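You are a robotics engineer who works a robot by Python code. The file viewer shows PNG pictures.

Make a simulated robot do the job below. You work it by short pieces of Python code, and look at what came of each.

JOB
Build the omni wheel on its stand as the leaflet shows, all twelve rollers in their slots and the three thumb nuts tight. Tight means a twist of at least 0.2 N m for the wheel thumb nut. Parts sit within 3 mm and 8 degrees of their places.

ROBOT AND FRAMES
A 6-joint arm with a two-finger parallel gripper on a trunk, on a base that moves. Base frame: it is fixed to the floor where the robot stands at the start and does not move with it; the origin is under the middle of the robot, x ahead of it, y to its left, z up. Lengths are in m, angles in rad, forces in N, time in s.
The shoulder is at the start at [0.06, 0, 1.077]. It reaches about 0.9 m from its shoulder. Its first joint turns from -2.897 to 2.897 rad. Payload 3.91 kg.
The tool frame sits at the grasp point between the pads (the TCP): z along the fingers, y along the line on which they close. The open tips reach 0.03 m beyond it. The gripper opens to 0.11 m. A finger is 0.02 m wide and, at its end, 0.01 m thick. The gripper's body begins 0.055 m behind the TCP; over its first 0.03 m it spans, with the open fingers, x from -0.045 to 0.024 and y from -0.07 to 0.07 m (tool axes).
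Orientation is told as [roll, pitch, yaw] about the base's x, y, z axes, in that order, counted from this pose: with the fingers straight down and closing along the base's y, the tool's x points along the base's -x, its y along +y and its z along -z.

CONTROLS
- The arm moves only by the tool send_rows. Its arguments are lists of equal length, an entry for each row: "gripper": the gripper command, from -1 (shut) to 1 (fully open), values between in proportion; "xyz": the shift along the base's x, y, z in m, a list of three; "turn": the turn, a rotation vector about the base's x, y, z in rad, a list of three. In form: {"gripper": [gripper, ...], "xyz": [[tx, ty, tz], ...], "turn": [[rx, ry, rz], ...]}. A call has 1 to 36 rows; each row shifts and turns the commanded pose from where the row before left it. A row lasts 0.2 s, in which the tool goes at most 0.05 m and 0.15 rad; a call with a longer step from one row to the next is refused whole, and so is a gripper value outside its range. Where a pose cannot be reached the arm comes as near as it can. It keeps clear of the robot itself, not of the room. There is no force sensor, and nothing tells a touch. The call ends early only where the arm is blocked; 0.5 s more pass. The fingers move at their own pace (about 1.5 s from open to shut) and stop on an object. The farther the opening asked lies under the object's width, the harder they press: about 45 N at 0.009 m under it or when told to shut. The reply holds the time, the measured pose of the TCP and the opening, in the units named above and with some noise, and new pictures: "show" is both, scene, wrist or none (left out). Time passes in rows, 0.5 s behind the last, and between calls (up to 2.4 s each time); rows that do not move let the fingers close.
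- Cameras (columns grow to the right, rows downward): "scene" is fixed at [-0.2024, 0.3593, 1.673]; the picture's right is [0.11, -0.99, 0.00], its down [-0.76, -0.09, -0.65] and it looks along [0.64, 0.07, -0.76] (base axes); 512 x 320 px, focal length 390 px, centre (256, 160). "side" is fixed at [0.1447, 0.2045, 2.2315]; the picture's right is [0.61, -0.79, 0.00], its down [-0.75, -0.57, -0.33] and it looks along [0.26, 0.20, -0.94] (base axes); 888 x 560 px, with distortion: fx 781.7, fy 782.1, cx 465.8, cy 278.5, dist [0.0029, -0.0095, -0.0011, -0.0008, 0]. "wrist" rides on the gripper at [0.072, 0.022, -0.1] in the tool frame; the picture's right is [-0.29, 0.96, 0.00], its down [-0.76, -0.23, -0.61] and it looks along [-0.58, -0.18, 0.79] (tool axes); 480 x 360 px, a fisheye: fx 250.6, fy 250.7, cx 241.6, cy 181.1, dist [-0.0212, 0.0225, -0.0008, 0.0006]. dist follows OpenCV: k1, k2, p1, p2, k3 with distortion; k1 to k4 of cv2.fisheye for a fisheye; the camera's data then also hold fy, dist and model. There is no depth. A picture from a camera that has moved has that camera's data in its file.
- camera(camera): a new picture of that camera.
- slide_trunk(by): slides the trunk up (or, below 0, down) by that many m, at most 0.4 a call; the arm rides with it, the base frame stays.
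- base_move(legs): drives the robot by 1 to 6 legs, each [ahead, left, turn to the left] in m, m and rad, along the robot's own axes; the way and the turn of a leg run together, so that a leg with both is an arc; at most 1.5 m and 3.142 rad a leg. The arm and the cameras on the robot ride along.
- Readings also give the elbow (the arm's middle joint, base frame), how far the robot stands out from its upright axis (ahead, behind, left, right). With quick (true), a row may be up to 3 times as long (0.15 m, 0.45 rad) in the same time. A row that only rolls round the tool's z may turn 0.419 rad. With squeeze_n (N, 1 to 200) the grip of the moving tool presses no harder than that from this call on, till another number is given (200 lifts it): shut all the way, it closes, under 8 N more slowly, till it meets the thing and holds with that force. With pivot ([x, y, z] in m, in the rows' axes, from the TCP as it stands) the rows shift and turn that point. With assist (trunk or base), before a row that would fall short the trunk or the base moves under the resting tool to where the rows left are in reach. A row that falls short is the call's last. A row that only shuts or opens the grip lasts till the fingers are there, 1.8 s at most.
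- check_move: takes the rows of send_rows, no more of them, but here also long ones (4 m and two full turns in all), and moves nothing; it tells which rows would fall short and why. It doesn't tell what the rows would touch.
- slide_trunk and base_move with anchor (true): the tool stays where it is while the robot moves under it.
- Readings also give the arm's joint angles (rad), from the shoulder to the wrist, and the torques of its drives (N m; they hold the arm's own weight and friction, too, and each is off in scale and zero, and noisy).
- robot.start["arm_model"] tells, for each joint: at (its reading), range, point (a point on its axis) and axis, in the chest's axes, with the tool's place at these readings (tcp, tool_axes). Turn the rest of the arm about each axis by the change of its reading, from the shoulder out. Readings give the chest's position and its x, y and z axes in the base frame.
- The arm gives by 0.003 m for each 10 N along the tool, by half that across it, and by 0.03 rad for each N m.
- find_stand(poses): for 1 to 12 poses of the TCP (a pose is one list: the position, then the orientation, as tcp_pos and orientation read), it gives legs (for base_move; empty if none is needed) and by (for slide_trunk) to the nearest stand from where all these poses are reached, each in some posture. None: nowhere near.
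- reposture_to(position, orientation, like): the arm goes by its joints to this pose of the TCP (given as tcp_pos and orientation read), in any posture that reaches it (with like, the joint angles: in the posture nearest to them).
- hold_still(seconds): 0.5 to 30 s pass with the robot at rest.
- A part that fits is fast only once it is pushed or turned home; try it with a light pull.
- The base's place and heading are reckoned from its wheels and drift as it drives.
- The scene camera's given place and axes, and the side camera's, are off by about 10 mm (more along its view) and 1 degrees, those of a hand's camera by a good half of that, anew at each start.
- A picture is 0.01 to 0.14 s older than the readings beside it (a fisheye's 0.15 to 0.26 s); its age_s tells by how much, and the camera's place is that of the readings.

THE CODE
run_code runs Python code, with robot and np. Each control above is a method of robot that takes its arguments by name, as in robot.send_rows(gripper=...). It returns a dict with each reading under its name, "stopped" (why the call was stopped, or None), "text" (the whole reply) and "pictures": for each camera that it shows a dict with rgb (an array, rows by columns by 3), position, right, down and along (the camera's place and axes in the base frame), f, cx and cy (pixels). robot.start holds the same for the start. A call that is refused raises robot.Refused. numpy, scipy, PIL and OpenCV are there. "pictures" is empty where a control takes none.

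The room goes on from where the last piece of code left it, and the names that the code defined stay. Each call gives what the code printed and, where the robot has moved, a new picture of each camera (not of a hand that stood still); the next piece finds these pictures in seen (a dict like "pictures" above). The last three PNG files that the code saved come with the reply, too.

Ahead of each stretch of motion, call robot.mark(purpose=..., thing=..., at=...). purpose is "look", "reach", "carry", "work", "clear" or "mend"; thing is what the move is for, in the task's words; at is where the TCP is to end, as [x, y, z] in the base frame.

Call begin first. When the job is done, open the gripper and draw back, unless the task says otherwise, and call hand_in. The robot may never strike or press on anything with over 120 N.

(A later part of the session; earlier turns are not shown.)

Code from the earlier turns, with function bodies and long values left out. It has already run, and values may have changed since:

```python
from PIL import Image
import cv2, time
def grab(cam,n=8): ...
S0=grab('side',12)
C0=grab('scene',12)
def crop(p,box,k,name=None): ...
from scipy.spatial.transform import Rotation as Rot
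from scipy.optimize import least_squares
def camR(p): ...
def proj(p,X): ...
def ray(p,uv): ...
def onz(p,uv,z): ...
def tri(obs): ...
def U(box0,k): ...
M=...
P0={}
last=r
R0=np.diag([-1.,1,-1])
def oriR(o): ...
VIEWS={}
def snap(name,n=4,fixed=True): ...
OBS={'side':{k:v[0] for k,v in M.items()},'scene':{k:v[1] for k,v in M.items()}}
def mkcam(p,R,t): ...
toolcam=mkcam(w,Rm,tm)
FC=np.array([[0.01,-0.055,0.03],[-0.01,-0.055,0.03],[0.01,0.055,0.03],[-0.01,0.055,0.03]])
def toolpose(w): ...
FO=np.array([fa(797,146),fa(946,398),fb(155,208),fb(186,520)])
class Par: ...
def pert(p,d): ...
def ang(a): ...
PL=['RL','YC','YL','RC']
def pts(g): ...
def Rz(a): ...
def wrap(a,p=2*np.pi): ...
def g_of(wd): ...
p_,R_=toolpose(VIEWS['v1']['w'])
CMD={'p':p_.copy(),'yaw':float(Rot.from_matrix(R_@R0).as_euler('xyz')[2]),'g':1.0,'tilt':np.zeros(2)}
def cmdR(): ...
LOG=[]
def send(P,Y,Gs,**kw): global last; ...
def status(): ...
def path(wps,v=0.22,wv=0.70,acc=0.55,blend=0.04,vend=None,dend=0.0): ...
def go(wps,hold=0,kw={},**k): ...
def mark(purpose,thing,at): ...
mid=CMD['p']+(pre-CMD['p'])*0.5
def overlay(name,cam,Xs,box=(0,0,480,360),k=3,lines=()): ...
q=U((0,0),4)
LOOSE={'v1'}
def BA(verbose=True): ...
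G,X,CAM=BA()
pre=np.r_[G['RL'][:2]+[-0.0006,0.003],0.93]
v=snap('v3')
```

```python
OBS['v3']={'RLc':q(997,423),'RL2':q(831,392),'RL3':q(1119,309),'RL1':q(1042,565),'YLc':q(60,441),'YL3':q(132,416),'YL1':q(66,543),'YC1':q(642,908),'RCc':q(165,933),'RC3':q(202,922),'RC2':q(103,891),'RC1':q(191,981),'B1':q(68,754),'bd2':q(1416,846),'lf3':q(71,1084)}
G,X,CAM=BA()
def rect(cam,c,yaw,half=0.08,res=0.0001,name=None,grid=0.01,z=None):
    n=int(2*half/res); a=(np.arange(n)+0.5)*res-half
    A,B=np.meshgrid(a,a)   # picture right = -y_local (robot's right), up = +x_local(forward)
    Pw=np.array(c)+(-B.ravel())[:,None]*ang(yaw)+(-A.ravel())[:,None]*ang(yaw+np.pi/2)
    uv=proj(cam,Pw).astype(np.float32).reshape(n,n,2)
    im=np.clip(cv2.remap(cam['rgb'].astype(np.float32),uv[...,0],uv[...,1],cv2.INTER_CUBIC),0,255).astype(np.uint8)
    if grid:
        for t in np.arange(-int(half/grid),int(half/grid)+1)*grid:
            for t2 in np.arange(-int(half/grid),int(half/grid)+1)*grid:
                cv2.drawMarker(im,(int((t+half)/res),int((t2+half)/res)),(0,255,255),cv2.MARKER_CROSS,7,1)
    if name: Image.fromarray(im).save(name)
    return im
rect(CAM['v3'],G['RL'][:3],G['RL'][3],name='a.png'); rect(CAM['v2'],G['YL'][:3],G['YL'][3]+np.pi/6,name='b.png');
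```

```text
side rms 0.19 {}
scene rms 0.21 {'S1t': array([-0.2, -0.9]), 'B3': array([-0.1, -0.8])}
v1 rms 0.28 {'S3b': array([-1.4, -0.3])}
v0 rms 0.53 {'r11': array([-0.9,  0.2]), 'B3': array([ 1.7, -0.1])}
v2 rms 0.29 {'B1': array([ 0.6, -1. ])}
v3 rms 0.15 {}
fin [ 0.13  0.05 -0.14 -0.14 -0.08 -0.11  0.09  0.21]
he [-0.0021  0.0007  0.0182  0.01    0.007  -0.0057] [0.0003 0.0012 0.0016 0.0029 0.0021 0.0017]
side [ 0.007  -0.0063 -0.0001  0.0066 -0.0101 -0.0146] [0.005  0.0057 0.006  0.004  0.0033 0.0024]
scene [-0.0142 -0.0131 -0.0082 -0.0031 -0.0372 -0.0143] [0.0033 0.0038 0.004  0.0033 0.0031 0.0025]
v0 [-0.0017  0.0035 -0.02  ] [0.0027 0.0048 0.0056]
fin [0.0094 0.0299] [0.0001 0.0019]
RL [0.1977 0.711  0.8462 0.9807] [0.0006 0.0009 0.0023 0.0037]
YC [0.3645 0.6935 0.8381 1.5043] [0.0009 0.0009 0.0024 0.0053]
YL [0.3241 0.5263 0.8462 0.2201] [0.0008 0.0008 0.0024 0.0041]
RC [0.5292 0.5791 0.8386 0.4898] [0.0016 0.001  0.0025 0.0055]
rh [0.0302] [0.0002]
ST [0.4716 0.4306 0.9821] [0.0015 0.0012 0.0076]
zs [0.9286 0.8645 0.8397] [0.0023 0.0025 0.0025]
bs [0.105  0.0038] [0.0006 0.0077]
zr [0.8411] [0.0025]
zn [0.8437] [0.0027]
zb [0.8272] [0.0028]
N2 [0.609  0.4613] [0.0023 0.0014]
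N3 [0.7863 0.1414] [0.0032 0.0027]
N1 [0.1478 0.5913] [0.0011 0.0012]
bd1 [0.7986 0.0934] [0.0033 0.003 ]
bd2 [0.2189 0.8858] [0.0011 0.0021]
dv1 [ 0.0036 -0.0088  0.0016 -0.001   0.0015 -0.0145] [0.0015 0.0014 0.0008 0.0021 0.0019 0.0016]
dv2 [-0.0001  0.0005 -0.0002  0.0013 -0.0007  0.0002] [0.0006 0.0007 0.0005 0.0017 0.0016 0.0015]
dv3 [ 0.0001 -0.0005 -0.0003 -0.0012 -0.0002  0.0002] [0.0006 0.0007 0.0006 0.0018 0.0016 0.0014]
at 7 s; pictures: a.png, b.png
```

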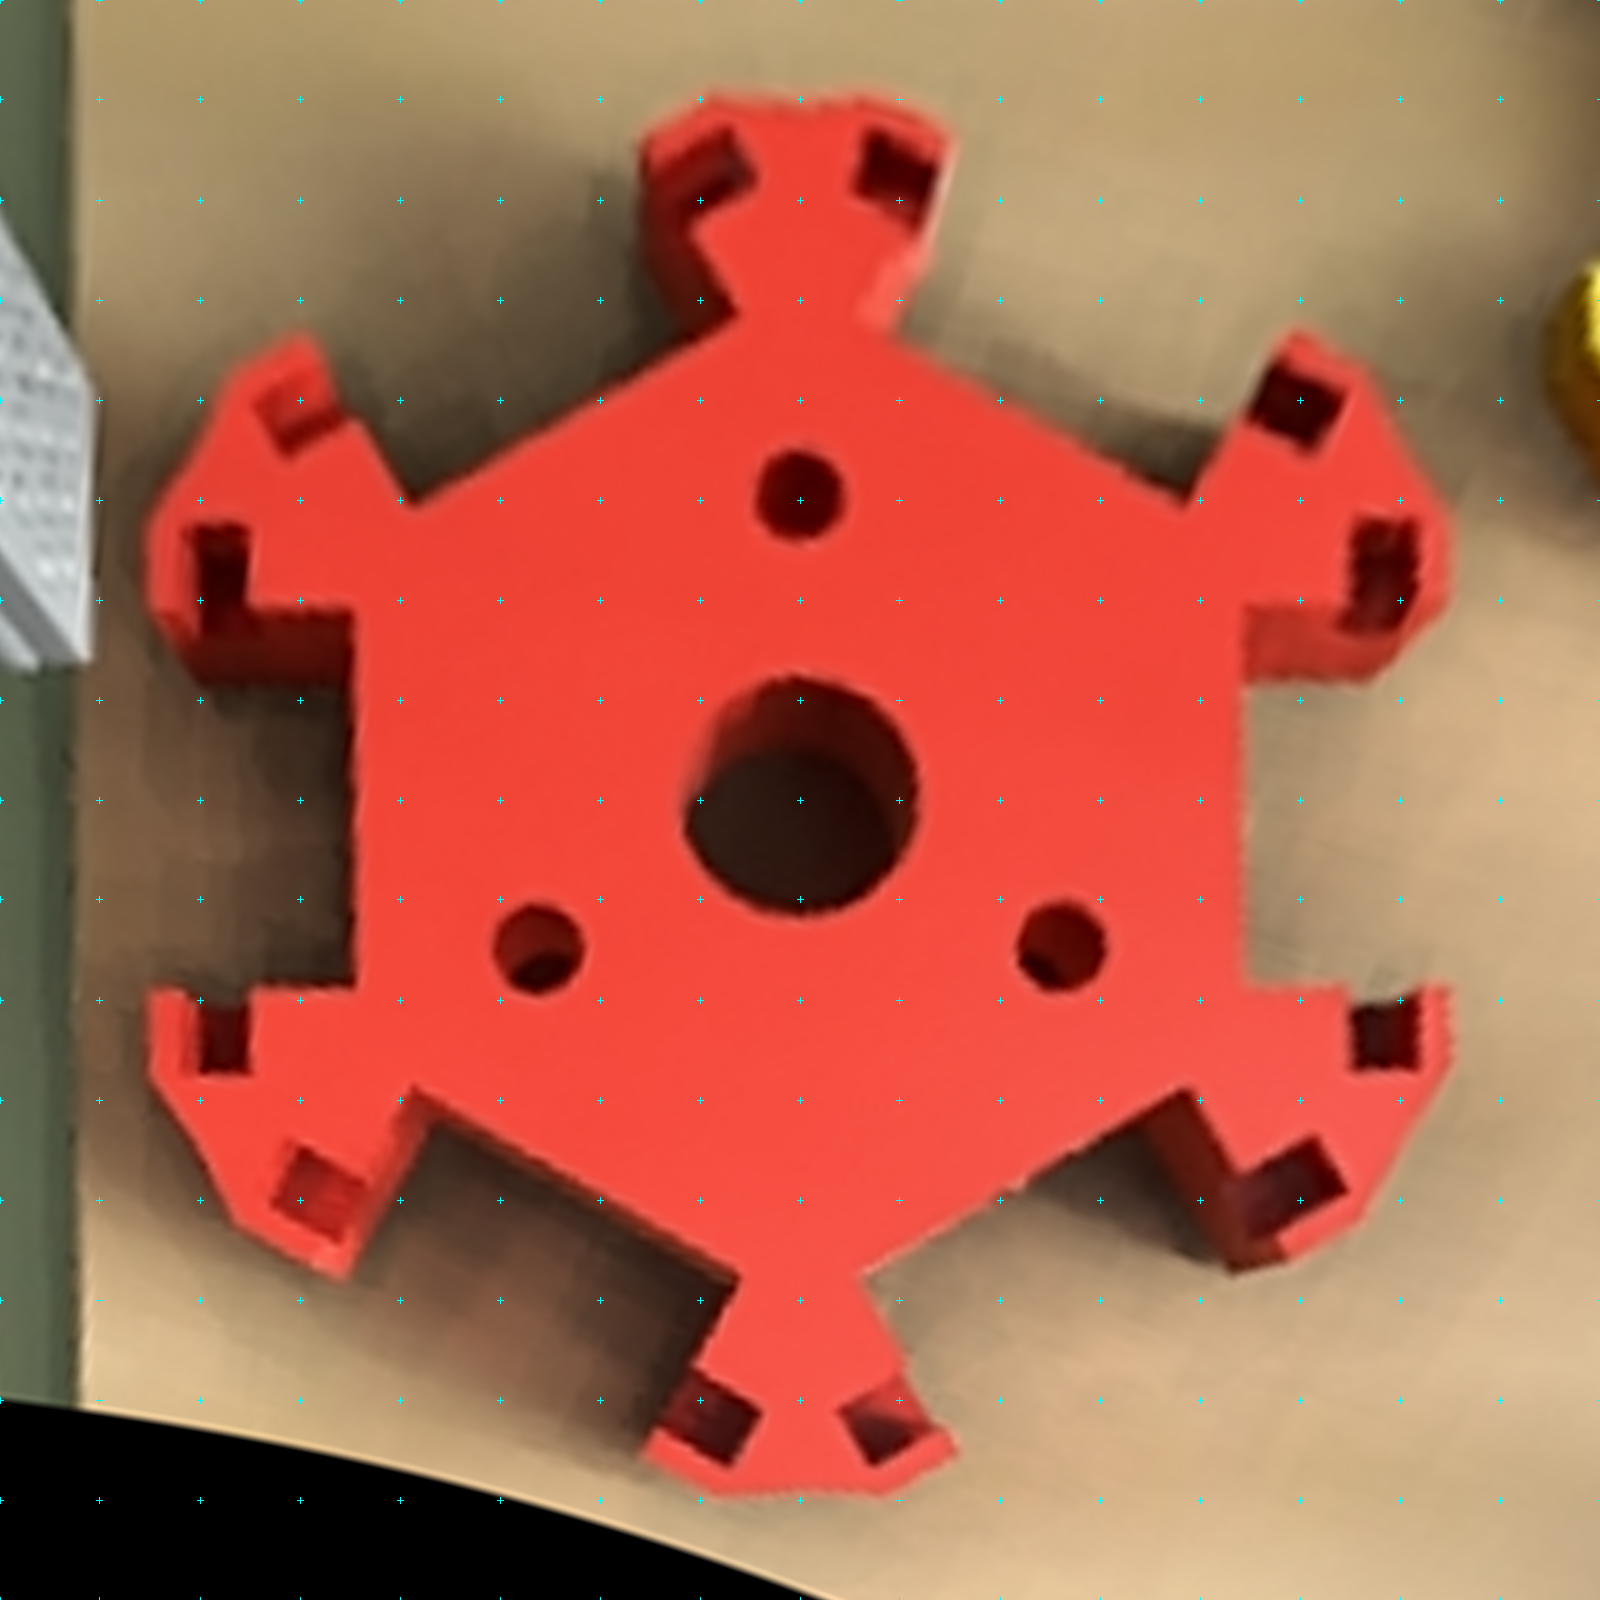

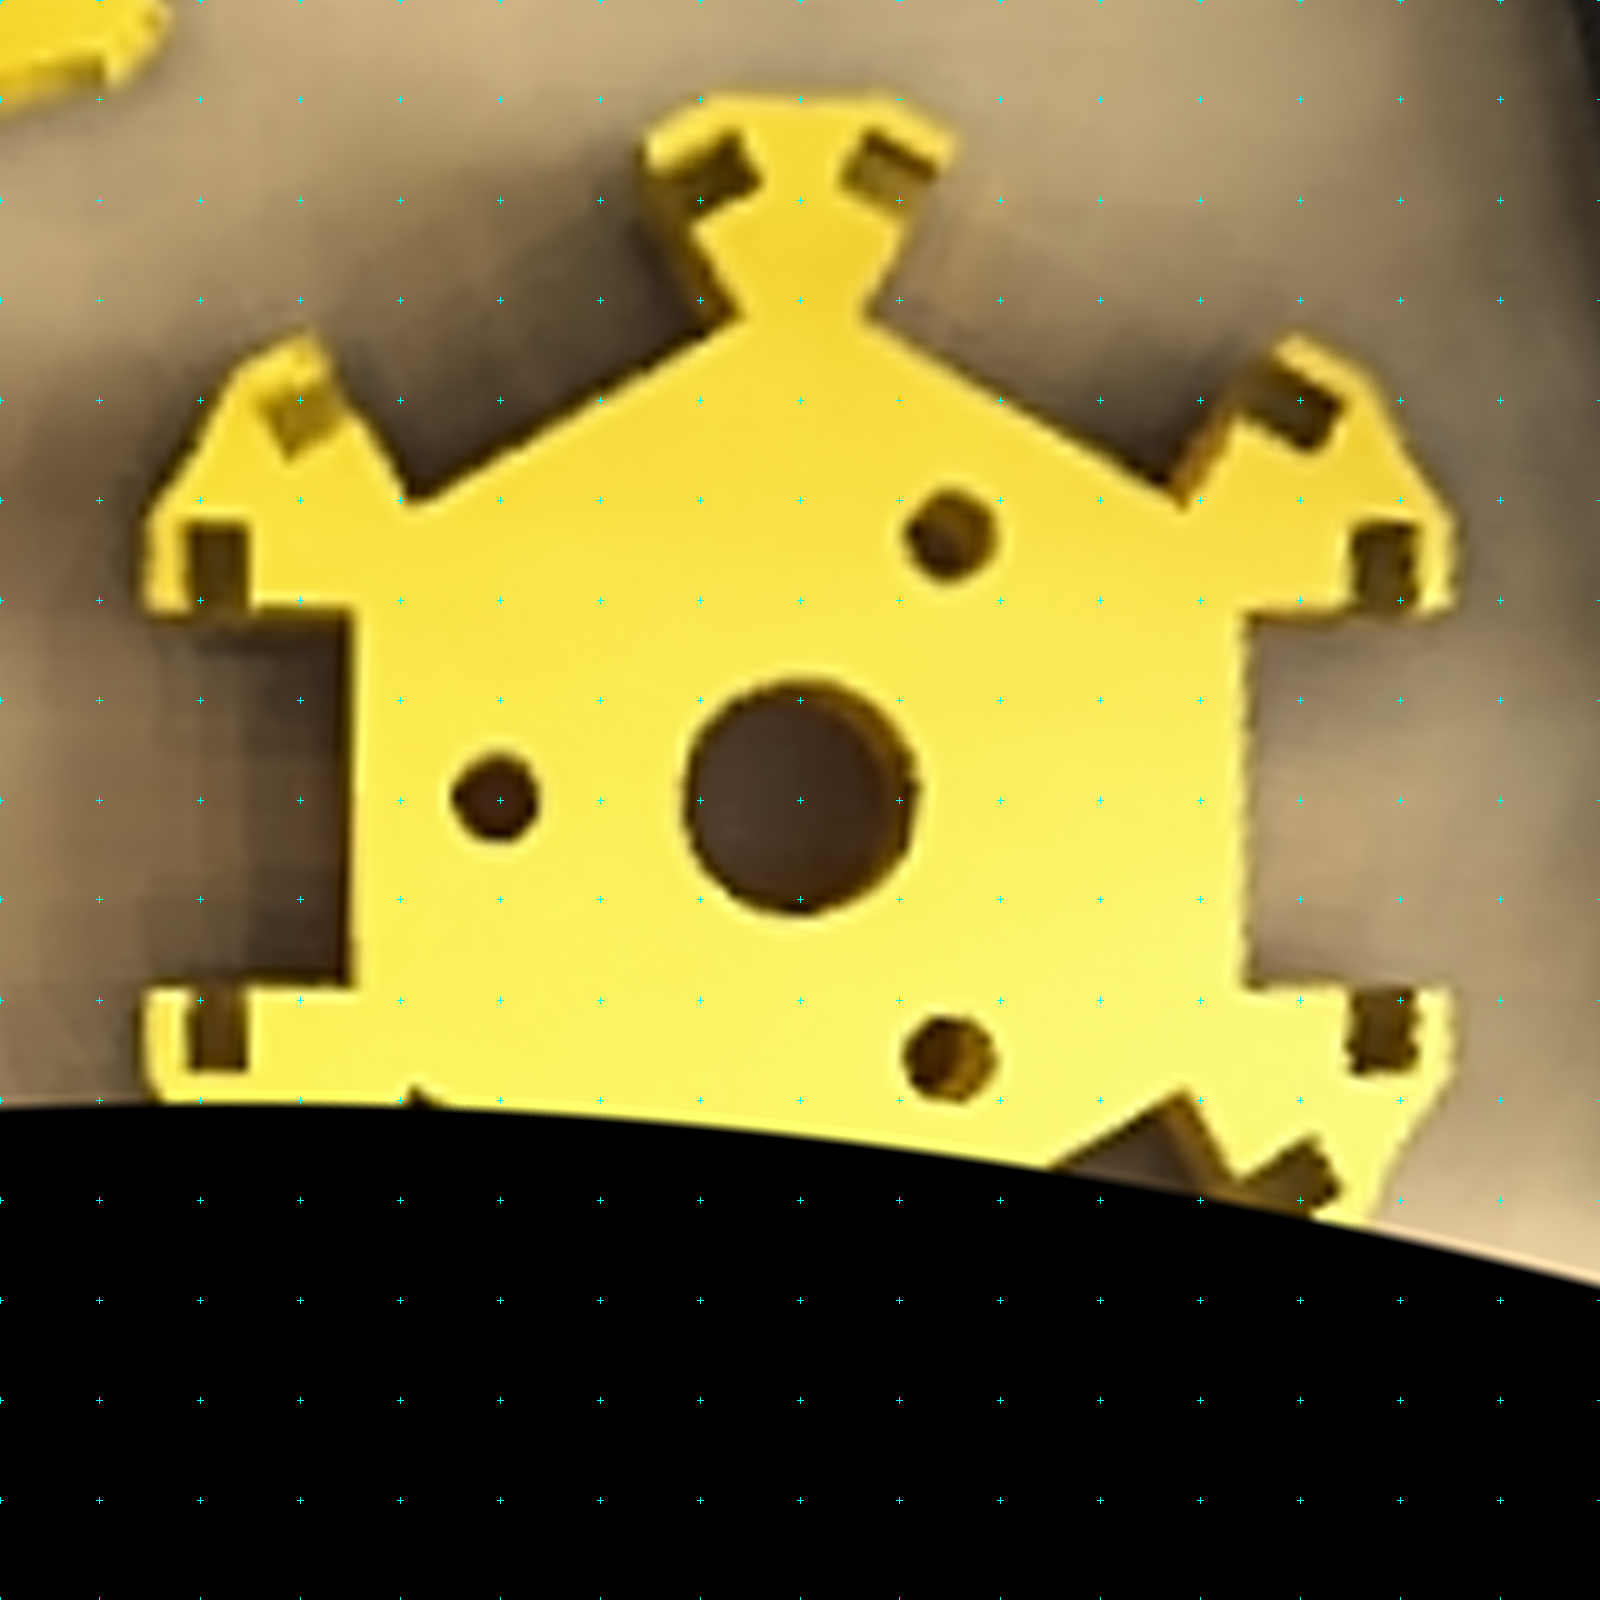

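```python
from scipy.ndimage import map_coordinates, gaussian_filter1d
def seg(a,b,step=0.002,m=0.001):
    a=np.array(a,float); b=np.array(b,float); L=np.linalg.norm(b-a); t=(b-a)/L
    return a,b,t,L
def segp(a,b,n,m=0.12):
    a=np.array(a,float); b=np.array(b,float); f=np.linspace(m,1-m,n) if n>1 else np.array([.5])
    return a+f[:,None]*(b-a), np.tile((b-a)/np.linalg.norm(b-a),(n,1))
def circp(c,r,n):
    a=np.arange(n)*2*np.pi/n; return np.array(c)+r*np.stack([np.cos(a),np.sin(a),0*a],1), np.stack([-np.sin(a),np.cos(a),0*a],1)
def cat(L): return np.vstack([l[0] for l in L]),np.vstack([l[1] for l in L])
DIM=dict(a=0.0443,w=0.019,s0=0.0548,s1=0.0613,L=0.0273,ro=0.0648,rh=0.030,hr=0.0045,cr=0.0118)
def plate_local(kind,d):
    # local x points at hole 1; tangents run with the material on their left
    off=np.pi/6 if kind[0]=='R' else 0.0
    a,w,s0,s1,L,ro=[d[k] for k in('a','w','s0','s1','L','ro')]
    E=[segp([a,-w,0],[a,w,0],10,0.08)]
    for sgn in(1,-1):
        def S(p,q,n,m=.2):
            p=[p[0],p[1]*sgn,0];q=[q[0],q[1]*sgn,0]
            E.append(segp(p,q,n,m) if sgn>0 else segp(q,p,n,m))
        if kind[1]=='L':
            S((a,w),(s0,w),3,.25);S((s0,w),(s0,L),2,.35);S((s0,L),(s1,L),1);S((s1,L),(s1,w),2,.35)
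        else: S((a,w),(ro,w),6,.12)
        S((ro,w),(ro,L),2,.3)
    P,T=cat(E); out=[]
    for k in range(6):
        R=Rz(off+k*np.pi/3); out.append((P@R.T,T@R.T))
    for k in range(3):
        p,t=circp(d['rh']*ang(k*2*np.pi/3),d['hr'],12); out.append((p,-t))
    p,t=circp([0,0,0],d['cr'],24); out.append((p,-t))
    return cat(out)
def place(PT,pose,tilt=None):
    R=Rz(pose[3]); 
    if tilt is not None: R=Rot.from_rotvec(np.r_[tilt,0]).as_matrix()@R
    return PT[0]@R.T+pose[:3], PT[1]@R.T
def uvn(cam,P,T):
    u=proj(cam,P); t=proj(cam,P+1e-4*T)-u; t/=np.linalg.norm(t,axis=1)[:,None]+1e-12
    return u,np.stack([-t[:,1],t[:,0]],1)
def gmask(width,he=None,grow=2):
    m=np.zeros((360,480),np.uint8); tc=pert(toolcam,G['he'] if he is None else he)
    cv2.fillPoly(m,[np.array([[0,360],[38,322],[64,262],[68,254],[90,254],[140,257],[240,241],[330,222],[400,203],[432,184],[464,176],[480,195],[480,360]])],1)
    for sg in(1,-1):
        for (z0,z1,t0,t1,x0,x1) in[(0.03,0.0,0.008,0.010,0.0095,0.0105),(0.0,-0.055,0.014,0.018,0.0105,0.012)]:
            B=np.array([[sx*x,sg*(width/2+tt),z] for sx in(1,-1) for (z,t,x) in[(z0,t0,x0),(z1,t1,x1)] for tt in(0,t)])
            cv2.fillConvexPoly(m,cv2.convexHull(np.round(proj(tc,B)).astype(np.int32)),1)
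    yy,xx=np.mgrid[:360,:480]; m[np.hypot(xx-241.6,yy-181.1)>272]=1
    return cv2.dilate(m,np.ones((2*grow+1,2*grow+1),np.uint8))
def edges(cam,P,T,rng=2.0,mask=None,thr=12):
    u,n=uvn(cam,P,T); img=cam['rgb']; H,W=img.shape[:2]
    s=np.arange(-rng-1.5,rng+1.51,0.25); t=np.stack([n[:,1],-n[:,0]],1); prof=0
    for o in(-0.7,0,0.7):
        q=u[:,None,:]+s[None,:,None]*n[:,None,:]+o*t[:,None,:]
        prof=prof+np.stack([map_coordinates(img[...,c],[q[...,1],q[...,0]],order=1,mode='nearest') for c in range(3)],-1)/3
    g=np.linalg.norm(gaussian_filter1d(prof,2.0,axis=1,order=1,mode='nearest'),axis=2)*4
    ins=np.abs(s)<=rng+1e-6; i=np.argmax(np.where(ins,g*np.exp(-0.25*(s/rng)**2),0),1); k=np.arange(len(u))
    for it in range(3): i=np.clip(i+(g[k,np.minimum(i+1,len(s)-1)]>g[k,i])-1*(g[k,i-1]>g[k,i]),1,len(s)-2)
    a,b,c=g[k,i-1],g[k,i],g[k,i+1]; d=s[i]+0.25*0.5*(a-c)/np.minimum(a-2*b+c,-1e-6)
    ok=(b>thr)&(np.abs(d)<rng)&(u[:,0]>3)&(u[:,0]<W-4)&(u[:,1]>3)&(u[:,1]<H-4)
    if mask is not None: ok&=mask[np.clip(u[:,1].round().astype(int),0,H-1),np.clip(u[:,0].round().astype(int),0,W-1)]==0
    return u+d[:,None]*n,n,ok
SD=dict(bh=0.0742,dr=0.039,sr=0.004,zb=-0.025,zt=0.064)
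def stand_edges(pose,d,cam,rh=0.030,base=True,disc=True,studs=True,z0=0.008):
    E=[]; c=np.array(pose[:3]); R=Rz(pose[3])
    if base:
        b=d['bh']; C=[[b,-b],[b,b],[-b,b],[-b,-b]]
        for i in range(4):
            p,t=segp(np.r_[C[i],d['zb']],np.r_[C[(i+1)%4],d['zb']],20,0.04); E.append((p@R.T+c,t@R.T))
    if disc: E.append(circp(c,d['dr'],48))
    if studs:
        for k in range(3):
            b=c+rh*ang(pose[3]+k*2*np.pi/3); v=b-cam['position']; v[2]=0; D=np.linalg.norm(v); v/=D; nn=np.array([-v[1],v[0],0]); sn=min(d['sr']/D,0.9)
            for sg in(1,-1):
                o=b+d['sr']*(sg*nn*np.sqrt(1-sn*sn)-v*sn); p,t=segp(o+[0,0,z0],o+[0,0,d['zt']-0.003],12,0.0); E.append((p,-sg*t))
    return cat(E)
def drawfit(cam,items,box,k,name):
    im=crop(cam,box,k).copy()
    for u,ok in items:
        for p,o in zip((u+0.5-box[:2])*k,ok):
            if np.all(np.abs(p)<1e4): cv2.circle(im,(int(p[0]*16),int(p[1]*16)),24,(0,255,255) if o else (0,0,255),-1,cv2.LINE_AA,4)
    Image.fromarray(im).save(name)
it=[]
for k in PL:
    P,T=place(plate_local(k,DIM),G[k]); e,n,ok=edges(CAM['v2'],P,T,2,gmask(0.11)); it.append((proj(CAM['v2'],P),ok)); print(k,ok.sum(),np.std(((e-proj(CAM['v2'],P))*n).sum(1)[ok]),np.mean(((e-proj(CAM['v2'],P))*n).sum(1)[ok]))
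P,T=stand_edges(np.r_[G['ST'][:2],G['zs'][1],G['ST'][2]],SD,CAM['v2']); e,n,ok=edges(CAM['v2'],P,T,2,gmask(0.11)); it.append((proj(CAM['v2'],P),ok))
drawfit(CAM['v2'],it,(0,0,480,240),4,'a.png')
```

```text
RL 189 0.3862369507270785 0.1032533904327866
YC 190 0.38510756242804156 0.10561574456609947
YL 184 0.2811017329586264 0.08236349907714736
RC 123 0.39553172084745086 0.0012025344408055823
at 7 s; pictures: a.png
```

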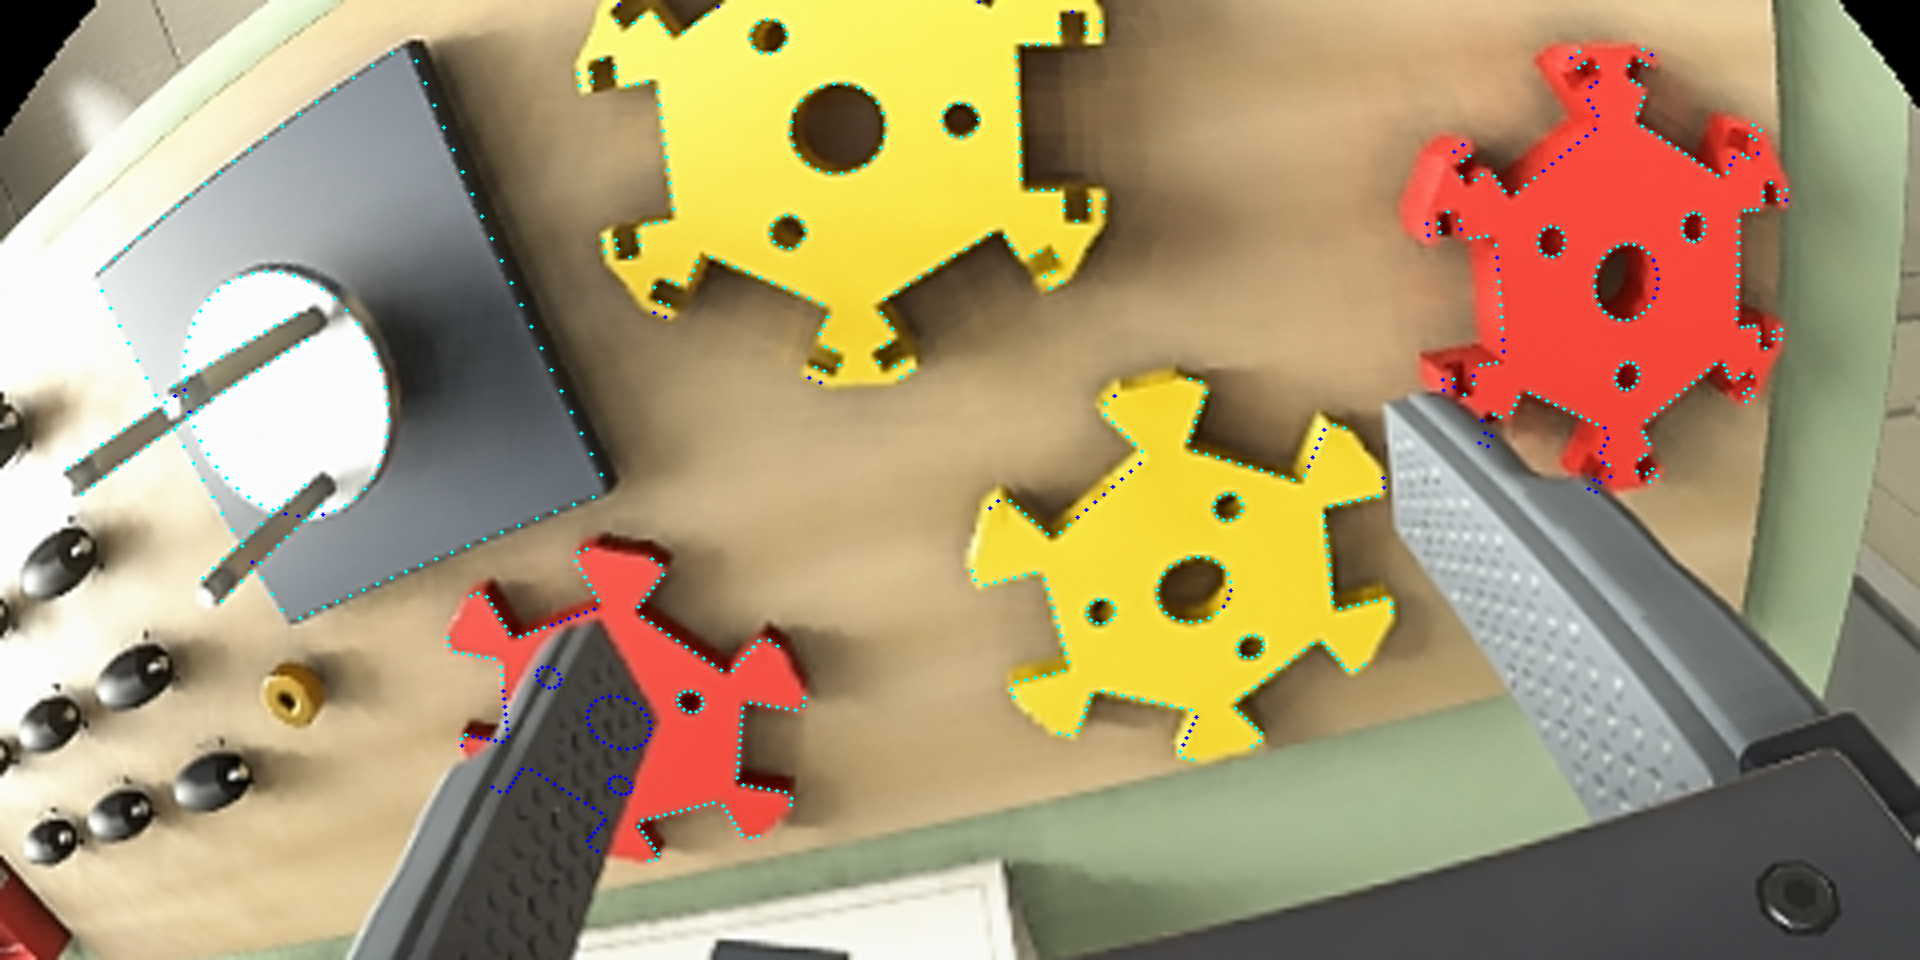

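```python
tgt=np.r_[G['RL'][:2]+[-0.0003,0.0011],0.8625]
mark('reach','red slotted wheel plate',tgt)
A=path([(tgt,float(G['RL'][3]),g_of(0.102))],v=0.12,vend=0.05,dend=0.015)
A=np.vstack([A,np.r_[tgt,G['RL'][3],g_of(0.075)]])
send(A[:,:3],A[:,3],A[:,4]); status()
v=snap('v4')
crop(v['w'],(100,40,400,260),6,'a.png');
```

```text
t 9.2 cmd [0.1974 0.7121 0.8625] 0.9807 | cam-cmd mm [-0.88 -2.52  0.24] rot mrad [-6.1 -3.9 -1. ] | read-cmd [-2.  -5.1  0.8] grip 0.0874
   q [-0.658, 1.133, 0.0, 0.942, -0.002, 1.072, 0.696] tau [-0.1, -21.33, -0.07, -6.57, -0.19, -0.24, 0.11] chest z 1.076
at 9 s; pictures: scene, wrist, side, a.png
```

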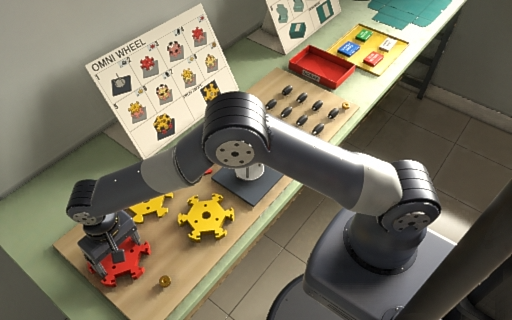

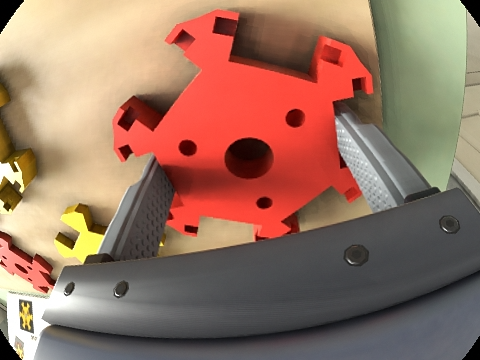

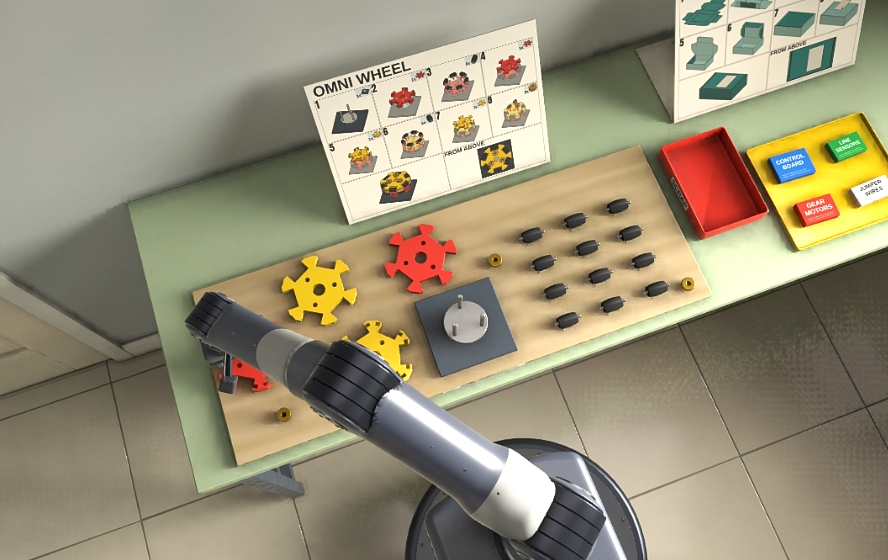

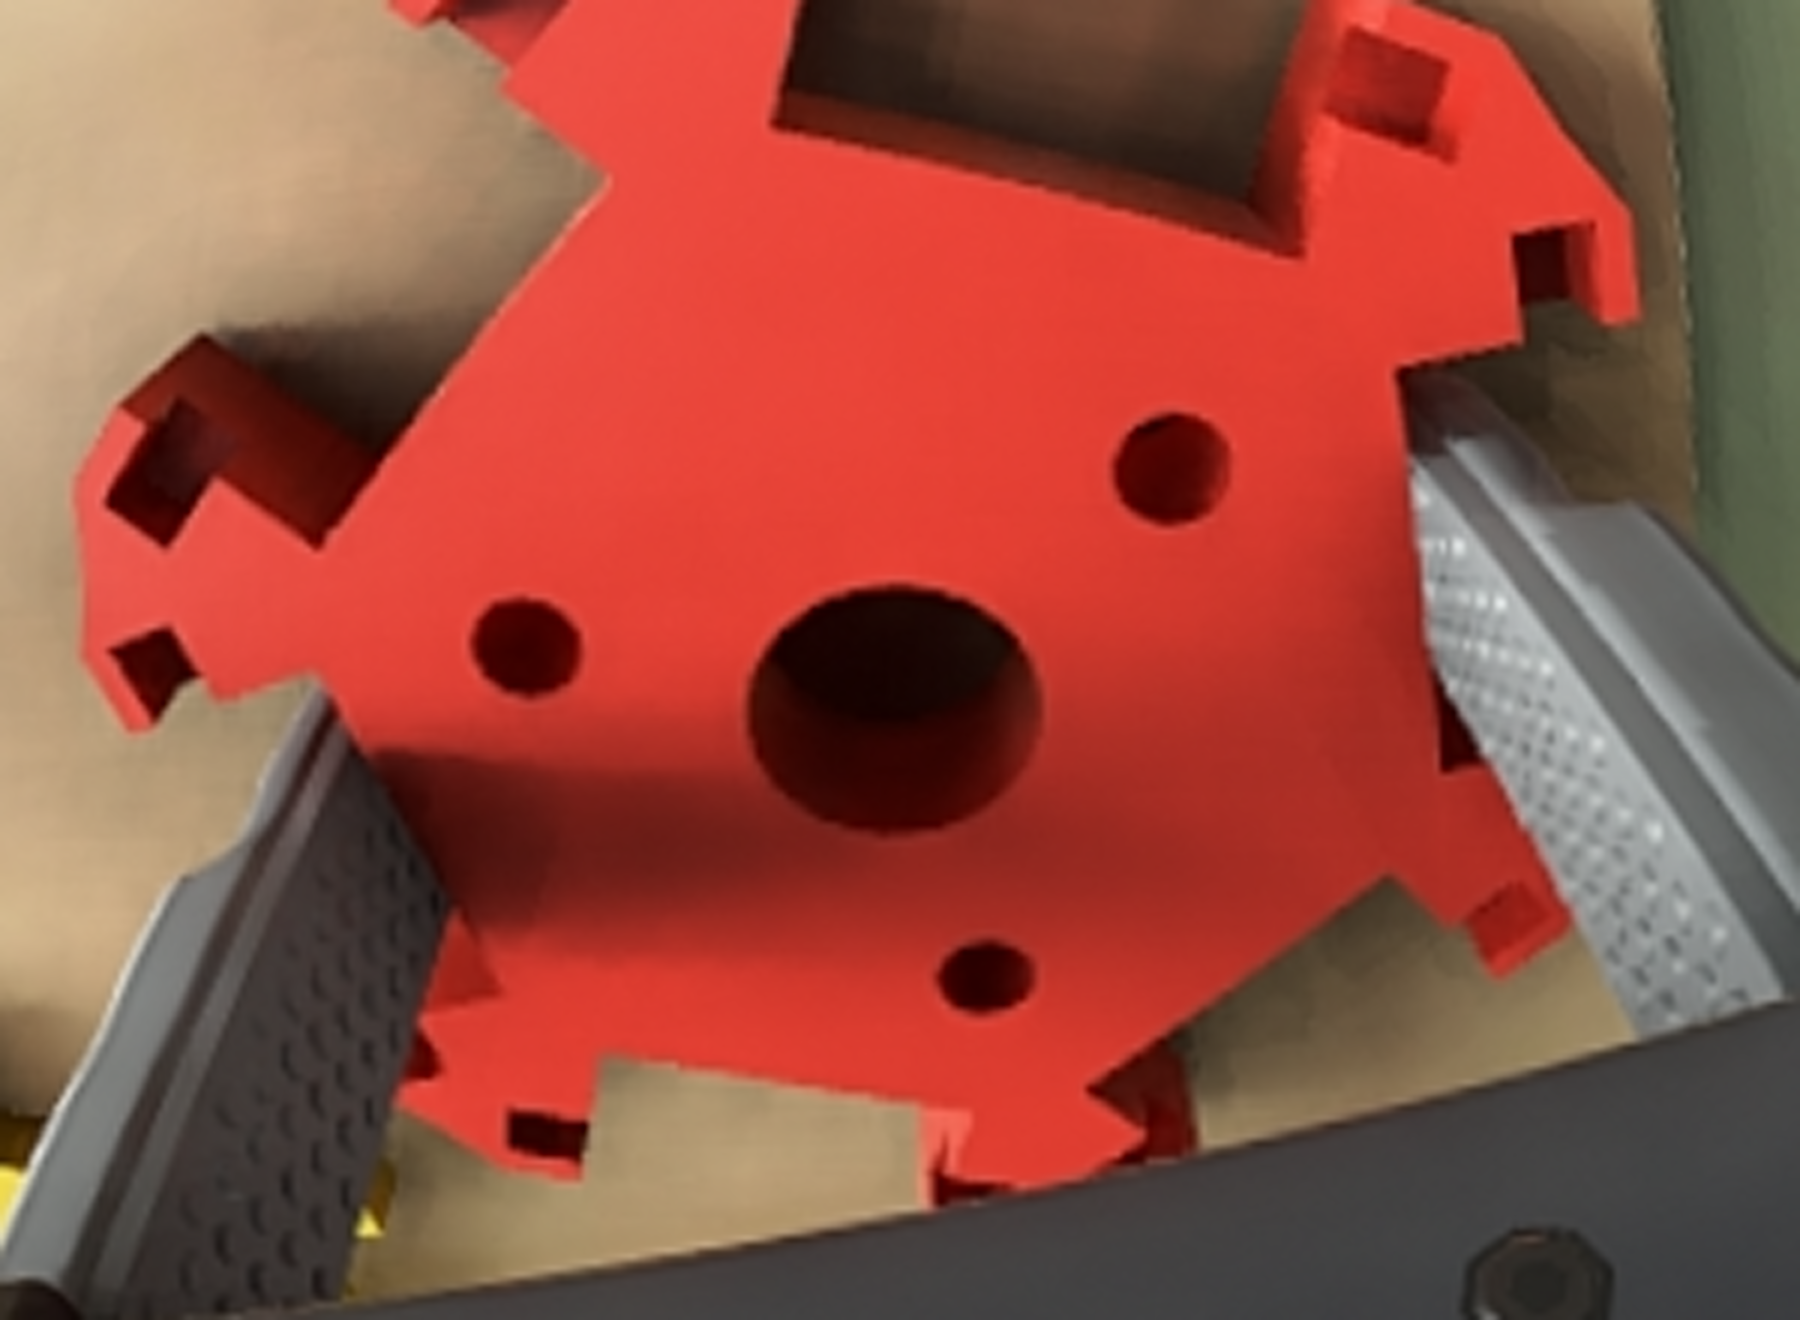

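```python
def wcam(name,he,d=None):
    c=pert(VIEWS[name]['w'],he)
    if d is not None: c=mkcam(c,camR(c)@Rot.from_rotvec(d[3:]).as_matrix().T,c['position']+d[:3])
    return c
DK=list(DIM); SK=list(SD)
ST8={'he':G['he'].copy(),'dim':np.array([DIM[k] for k in DK]),'sd':np.array([SD[k] for k in SK]),'ST':np.r_[G['ST'][:2],G['zs'][1],G['ST'][2]],'fin':G['fin'].copy(),'bias':np.zeros(1)}
for k in PL: ST8[k]=G[k].copy()
for n in['v1','v2','v3']: ST8['d'+n]=G['d'+n].copy()
ST8['dv4']=np.zeros(6); ST8['RL4']=G['RL'].copy()+[-0.001,0,0,0]
SEE={'v1':['RL','YC','YL','RC','ST'],'v2':['RL','YC','YL','RC','ST'],'v3':['RL','YC','YL','RC'],'v4':['RL4','YC','YL','RC']}
WID={'v1':0.11,'v2':0.11,'v3':0.11,'v4':0.0874}
def objPT(o,g,cam):
    d=dict(zip(DK,g['dim']))
    if o=='ST': return stand_edges(g['ST'],dict(zip(SK,g['sd'])),cam,d['rh'])
    return place(plate_local(o[:2],d),g[o][:4],g[o][4:] if len(g[o])>4 else None)
def EBA(views,sigd=(0.002,0.005),iters=(3,2,1.5),fix=(),verbose=True,extra=None,occl=None):
    global ST8
    for rng in iters:
        pr=Par(); need=['he','dim','sd','fin','bias']+['d'+n for n in views]+sorted({o for n in views for o in SEE[n]})
        for k in need:
            if k not in fix: pr.add(k,ST8[k])
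        meas=[]
        for n in views:
            cam=wcam(n,ST8['he'],ST8['d'+n]); mk=gmask(WID[n],ST8['he'])
            for o in SEE[n]:
                m2=mk if occl is None else mk|occl(n,o,cam)
                P,T=objPT(o,ST8,cam); e,nn,ok=edges(cam,P,T,rng,m2); meas.append((n,o,e[ok],nn[ok],ok))
        def res(x,rep=False):
            g=dict(ST8); g.update(pr.get(x)); C={n:wcam(n,g['he'],g['d'+n]) for n in views}
            out=[g['he']/[.006,.006,.015,.01,.01,.01],(g['dim']-[DIM[k] for k in DK])/0.001,(g['sd']-[SD[k] for k in SK])/0.002,(g['fin']-[0.0094,0.03])/[0.0005,0.001],g['bias']/0.3]
            for n in views: out.append(g['d'+n]/([.01,.01,.002,.003,.003,.02] if n=='v1' else [sigd[0]]*3+[sigd[1]]*3))
            cache={}
            for n,o,e,nn,ok in meas:
                if o=='ST': P=objPT(o,g,C[n])[0]
                else:
                    if o not in cache: cache[o]=objPT(o,g,None)[0]
                    P=cache[o]
                rr=((proj(C[n],P[ok])-e)*nn).sum(1)+(g['bias'][0] if o!='ST' else 0)
                if rep: print(n,o,len(rr),'mad %.2f'%(1.48*np.median(np.abs(rr))) if len(rr) else '',end='; ')
                rr=rr/0.35; out.append(np.sign(rr)*np.sqrt(np.log1p(rr**2)))
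            F=FC.copy(); F[:,0]=np.sign(FC[:,0])*g['fin'][0]; F[:,2]=g['fin'][1]
            out.append((proj(pert(toolcam,g['he']),F)-FO).ravel()/0.3)
            if extra: out.append(extra(g))
            return np.concatenate(out)
        sol=least_squares(res,np.array(pr.x0),x_scale='jac',max_nfev=15,diff_step=None)
        ST8.update({k:v.copy() for k,v in pr.get(sol.x).items()})
    if verbose:
        res(sol.x,True); print(); sd=pr.get(np.sqrt(np.diag(np.linalg.inv(sol.jac.T@sol.jac))))
        for k in sd: print(k,(ST8[k]*1e3).round(2),(sd[k]*1e3).round(2))
t=time.time()
EBA(['v1','v2','v3','v4'],iters=(5,3,2,1.5),extra=lambda g:np.r_[(g['RL4'][2]-g['RL'][2])/0.0002,(g['YL'][2]-g['RL'][2])/0.0005,(g['YC'][2]-g['RC'][2])/0.0005]); print(time.time()-t)
cam=wcam('v4',ST8['he'],ST8['dv4']); it=[]
for o in SEE['v4']:
    P,T=objPT(o,ST8,cam); it.append((proj(cam,P),edges(cam,P,T,1.5,gmask(0.0874))[2]))
drawfit(cam,it,(0,0,480,300),4,'a.png')
```

```text
v1 RL 144 mad 0.17; v1 YC 111 mad 0.14; v1 YL 153 mad 0.18; v1 RC 206 mad 0.22; v1 ST 171 mad 0.34; v2 RL 195 mad 0.13; v2 YC 200 mad 0.15; v2 YL 188 mad 0.14; v2 RC 120 mad 0.21; v2 ST 192 mad 0.19; v3 RL 233 mad 0.15; v3 YC 113 mad 0.14; v3 YL 155 mad 0.13; v3 RC 203 mad 0.16; v4 RL4 184 mad 0.17; v4 YC 37 mad 0.09; v4 YL 25 mad 0.10; v4 RC 149 mad 0.15; 
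he [-2.07  1.01 18.26  7.37  7.41 -5.56] [0.38 0.67 0.82 2.14 2.46 1.43]
dim [44.14 19.   54.63 61.49 27.46 64.57 30.03  4.41 11.85] [0.25 0.11 0.3  0.34 0.16 0.36 0.17 0.04 0.07]
sd [ 74.35  39.37   3.88 -23.13  64.  ] [0.42 0.23 0.05 0.26 2.  ]
fin [ 9.39 29.94] [0.09 0.99]
bias [47.09] [18.13]
dv1 [  2.75  -7.44   1.56  -1.29   0.29 -15.2 ] [1.95 1.89 1.26 2.12 2.05 2.81]
dv2 [-0.44  1.35 -0.94  1.36 -2.12  0.14] [1.29 1.27 1.03 2.14 2.07 2.8 ]
dv3 [ 0.27 -0.66 -0.64  0.09 -1.71 -0.67] [1.19 1.19 1.05 2.15 2.06 2.8 ]
dv4 [ 0.12 -0.38  0.04  1.15  0.08  1.05] [1.21 1.2  1.2  2.24 2.09 2.83]
RC [528.39 579.64 839.02 490.66] [2.19 1.57 1.91 3.48]
RL [197.93 711.04 846.93 982.96] [1.21 1.29 1.88 3.39]
RL4 [197.92 711.17 846.97 982.47] [1.22 1.29 1.88 3.41]
ST [470.88 431.8  865.55 983.71] [2.06 1.79 1.83 3.55]
YC [ 364.14  693.48  838.88 1507.63] [1.51 1.33 1.91 3.43]
YL [323.76 527.09 847.07 218.33] [1.44 1.34 1.88 3.43]
11.977209568023682
at 9 s; pictures: a.png
```

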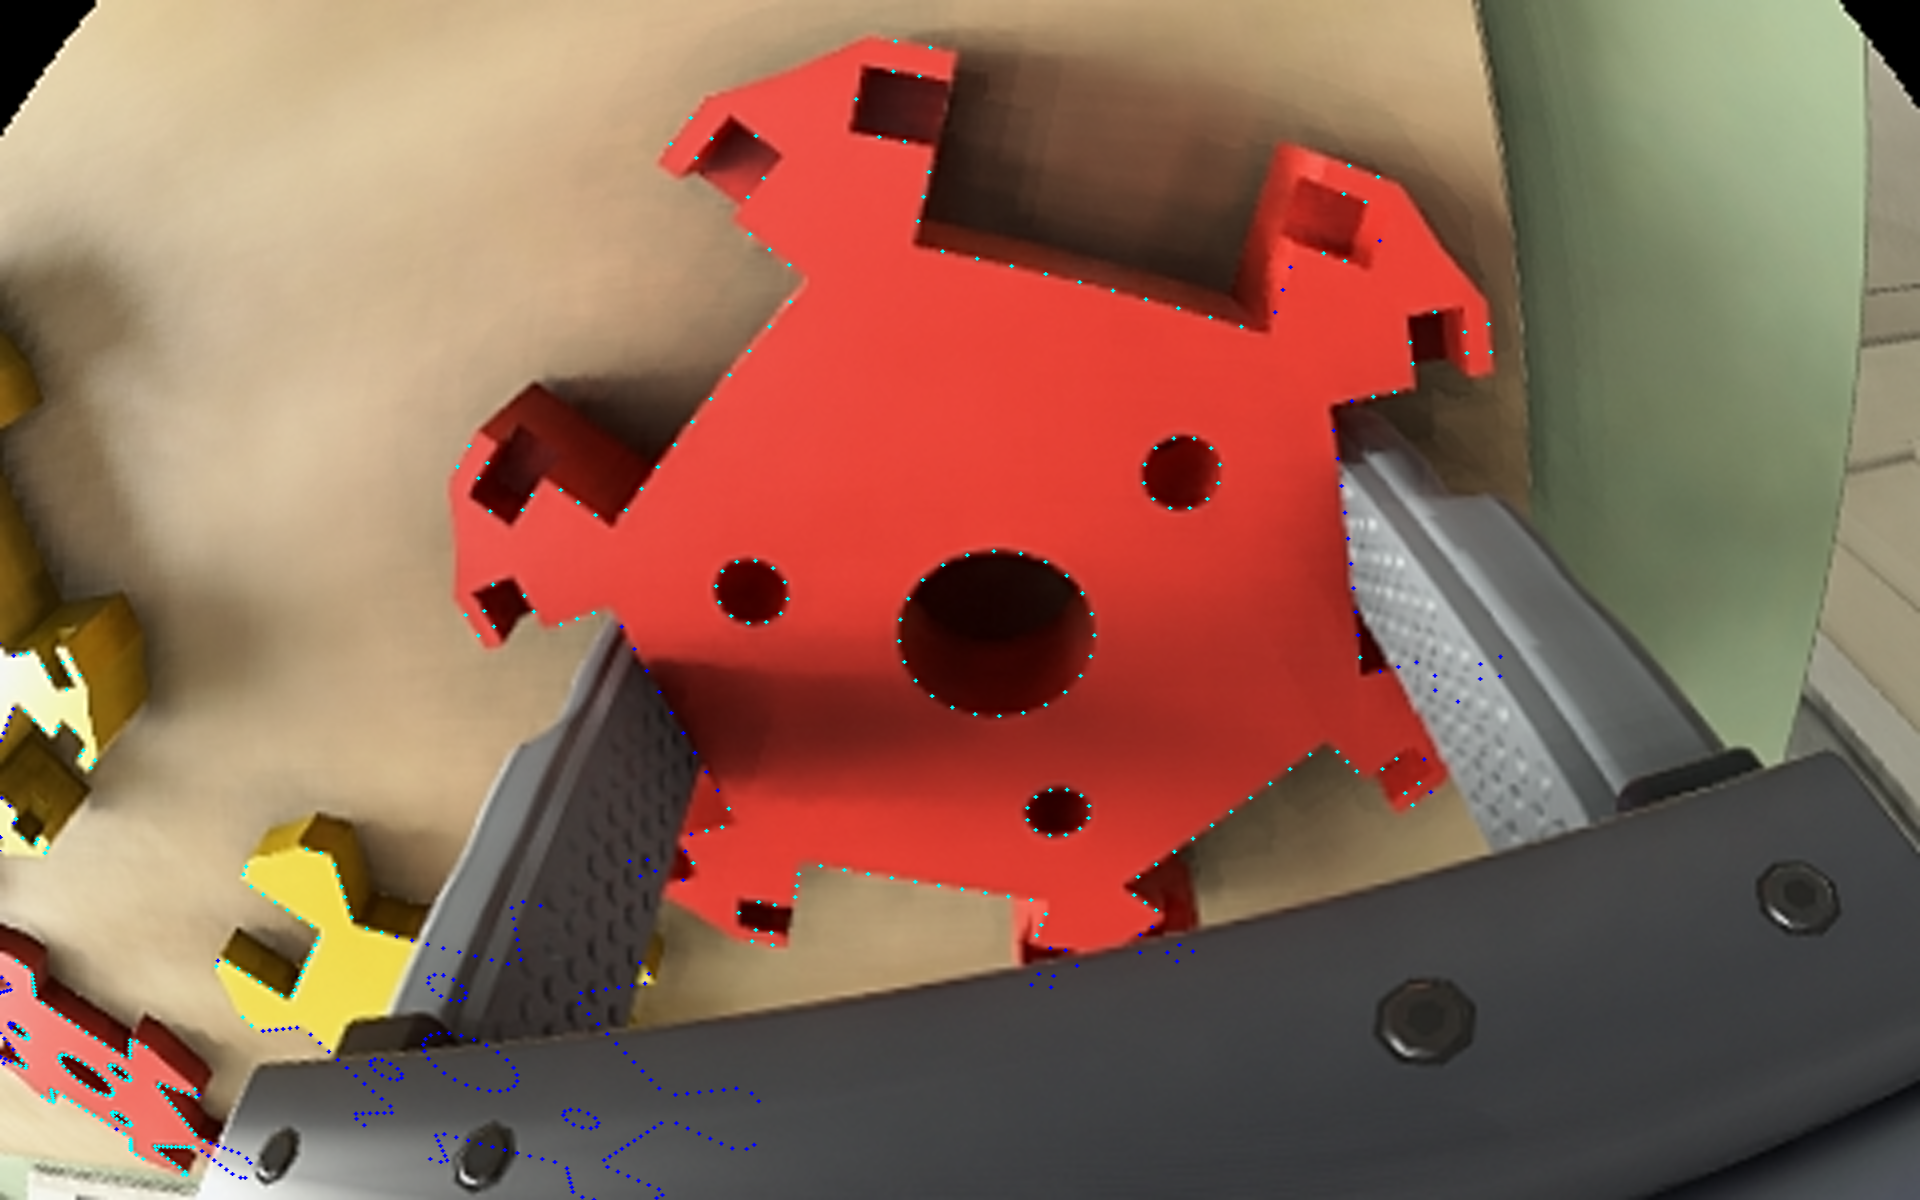

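```python
def rectp(cam,o,ex,ey,xr,yr,res=0.00004,grid=0.002,gain=1.0):
    xs=np.arange(xr[0],xr[1],res)+res/2; ys=np.arange(yr[1],yr[0],-res)-res/2
    A,B=np.meshgrid(xs,ys); Pw=np.array(o)+A.ravel()[:,None]*np.array(ex)+B.ravel()[:,None]*np.array(ey)
    uv=proj(cam,Pw).astype(np.float32).reshape(len(ys),len(xs),2)
    im=cv2.remap(cam['rgb'].astype(np.float32),uv[...,0],uv[...,1],cv2.INTER_CUBIC)
    im=(np.clip(im/255,0,1)**(1/gain)*255).astype(np.uint8)
    if grid:
        for x in np.arange(np.ceil(xr[0]/grid),xr[1]/grid)*grid:
            for y in np.arange(np.ceil(yr[0]/grid),yr[1]/grid)*grid:
                big=abs(x/0.01-round(x/0.01))<1e-6 and abs(y/0.01-round(y/0.01))<1e-6
                cv2.drawMarker(im,(int((x-xr[0])/res),int((yr[1]-y)/res)),(0,255,255),cv2.MARKER_CROSS,13 if big else 3,1)
    return im
D=dict(zip(DK,ST8['dim'])); pose=ST8['RL4']; ims=[]
Z=np.array([0,0,1.])
for phi,sg in[(-np.pi/2,1),(np.pi*5/6,-1),(-np.pi*5/6,1)]:
    n=ang(pose[3]+phi); t=ang(pose[3]+phi+np.pi/2)
    ims.append(rectp(cam,pose[:3]+sg*D['w']*t,n,Z,(0.04,0.07),(-0.024,0.004),res=0.00005,gain=1.6))
Image.fromarray(np.hstack(ims)).save('a.png')
# cover thickness from view v3 (yellow cover, near pockets)
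ims=[]
for vn,o,phis in[('v3','YC',[np.pi/3]),('v3','RC',[np.pi/2]),('v3','YL',[2*np.pi/3])]:
    c=wcam(vn,ST8['he'],ST8['d'+vn]); pose=ST8[o]
    for phi in phis:
        n=ang(pose[3]+phi); t=ang(pose[3]+phi+np.pi/2)
        ims.append(rectp(c,pose[:3]+D['a']*n,t,Z,(-0.03,0.03),(-0.024,0.004),res=0.00005,gain=1.3))
Image.fromarray(np.vstack(ims)).save('b.png')
```

```text
at 9 s; pictures: a.png, b.png
```

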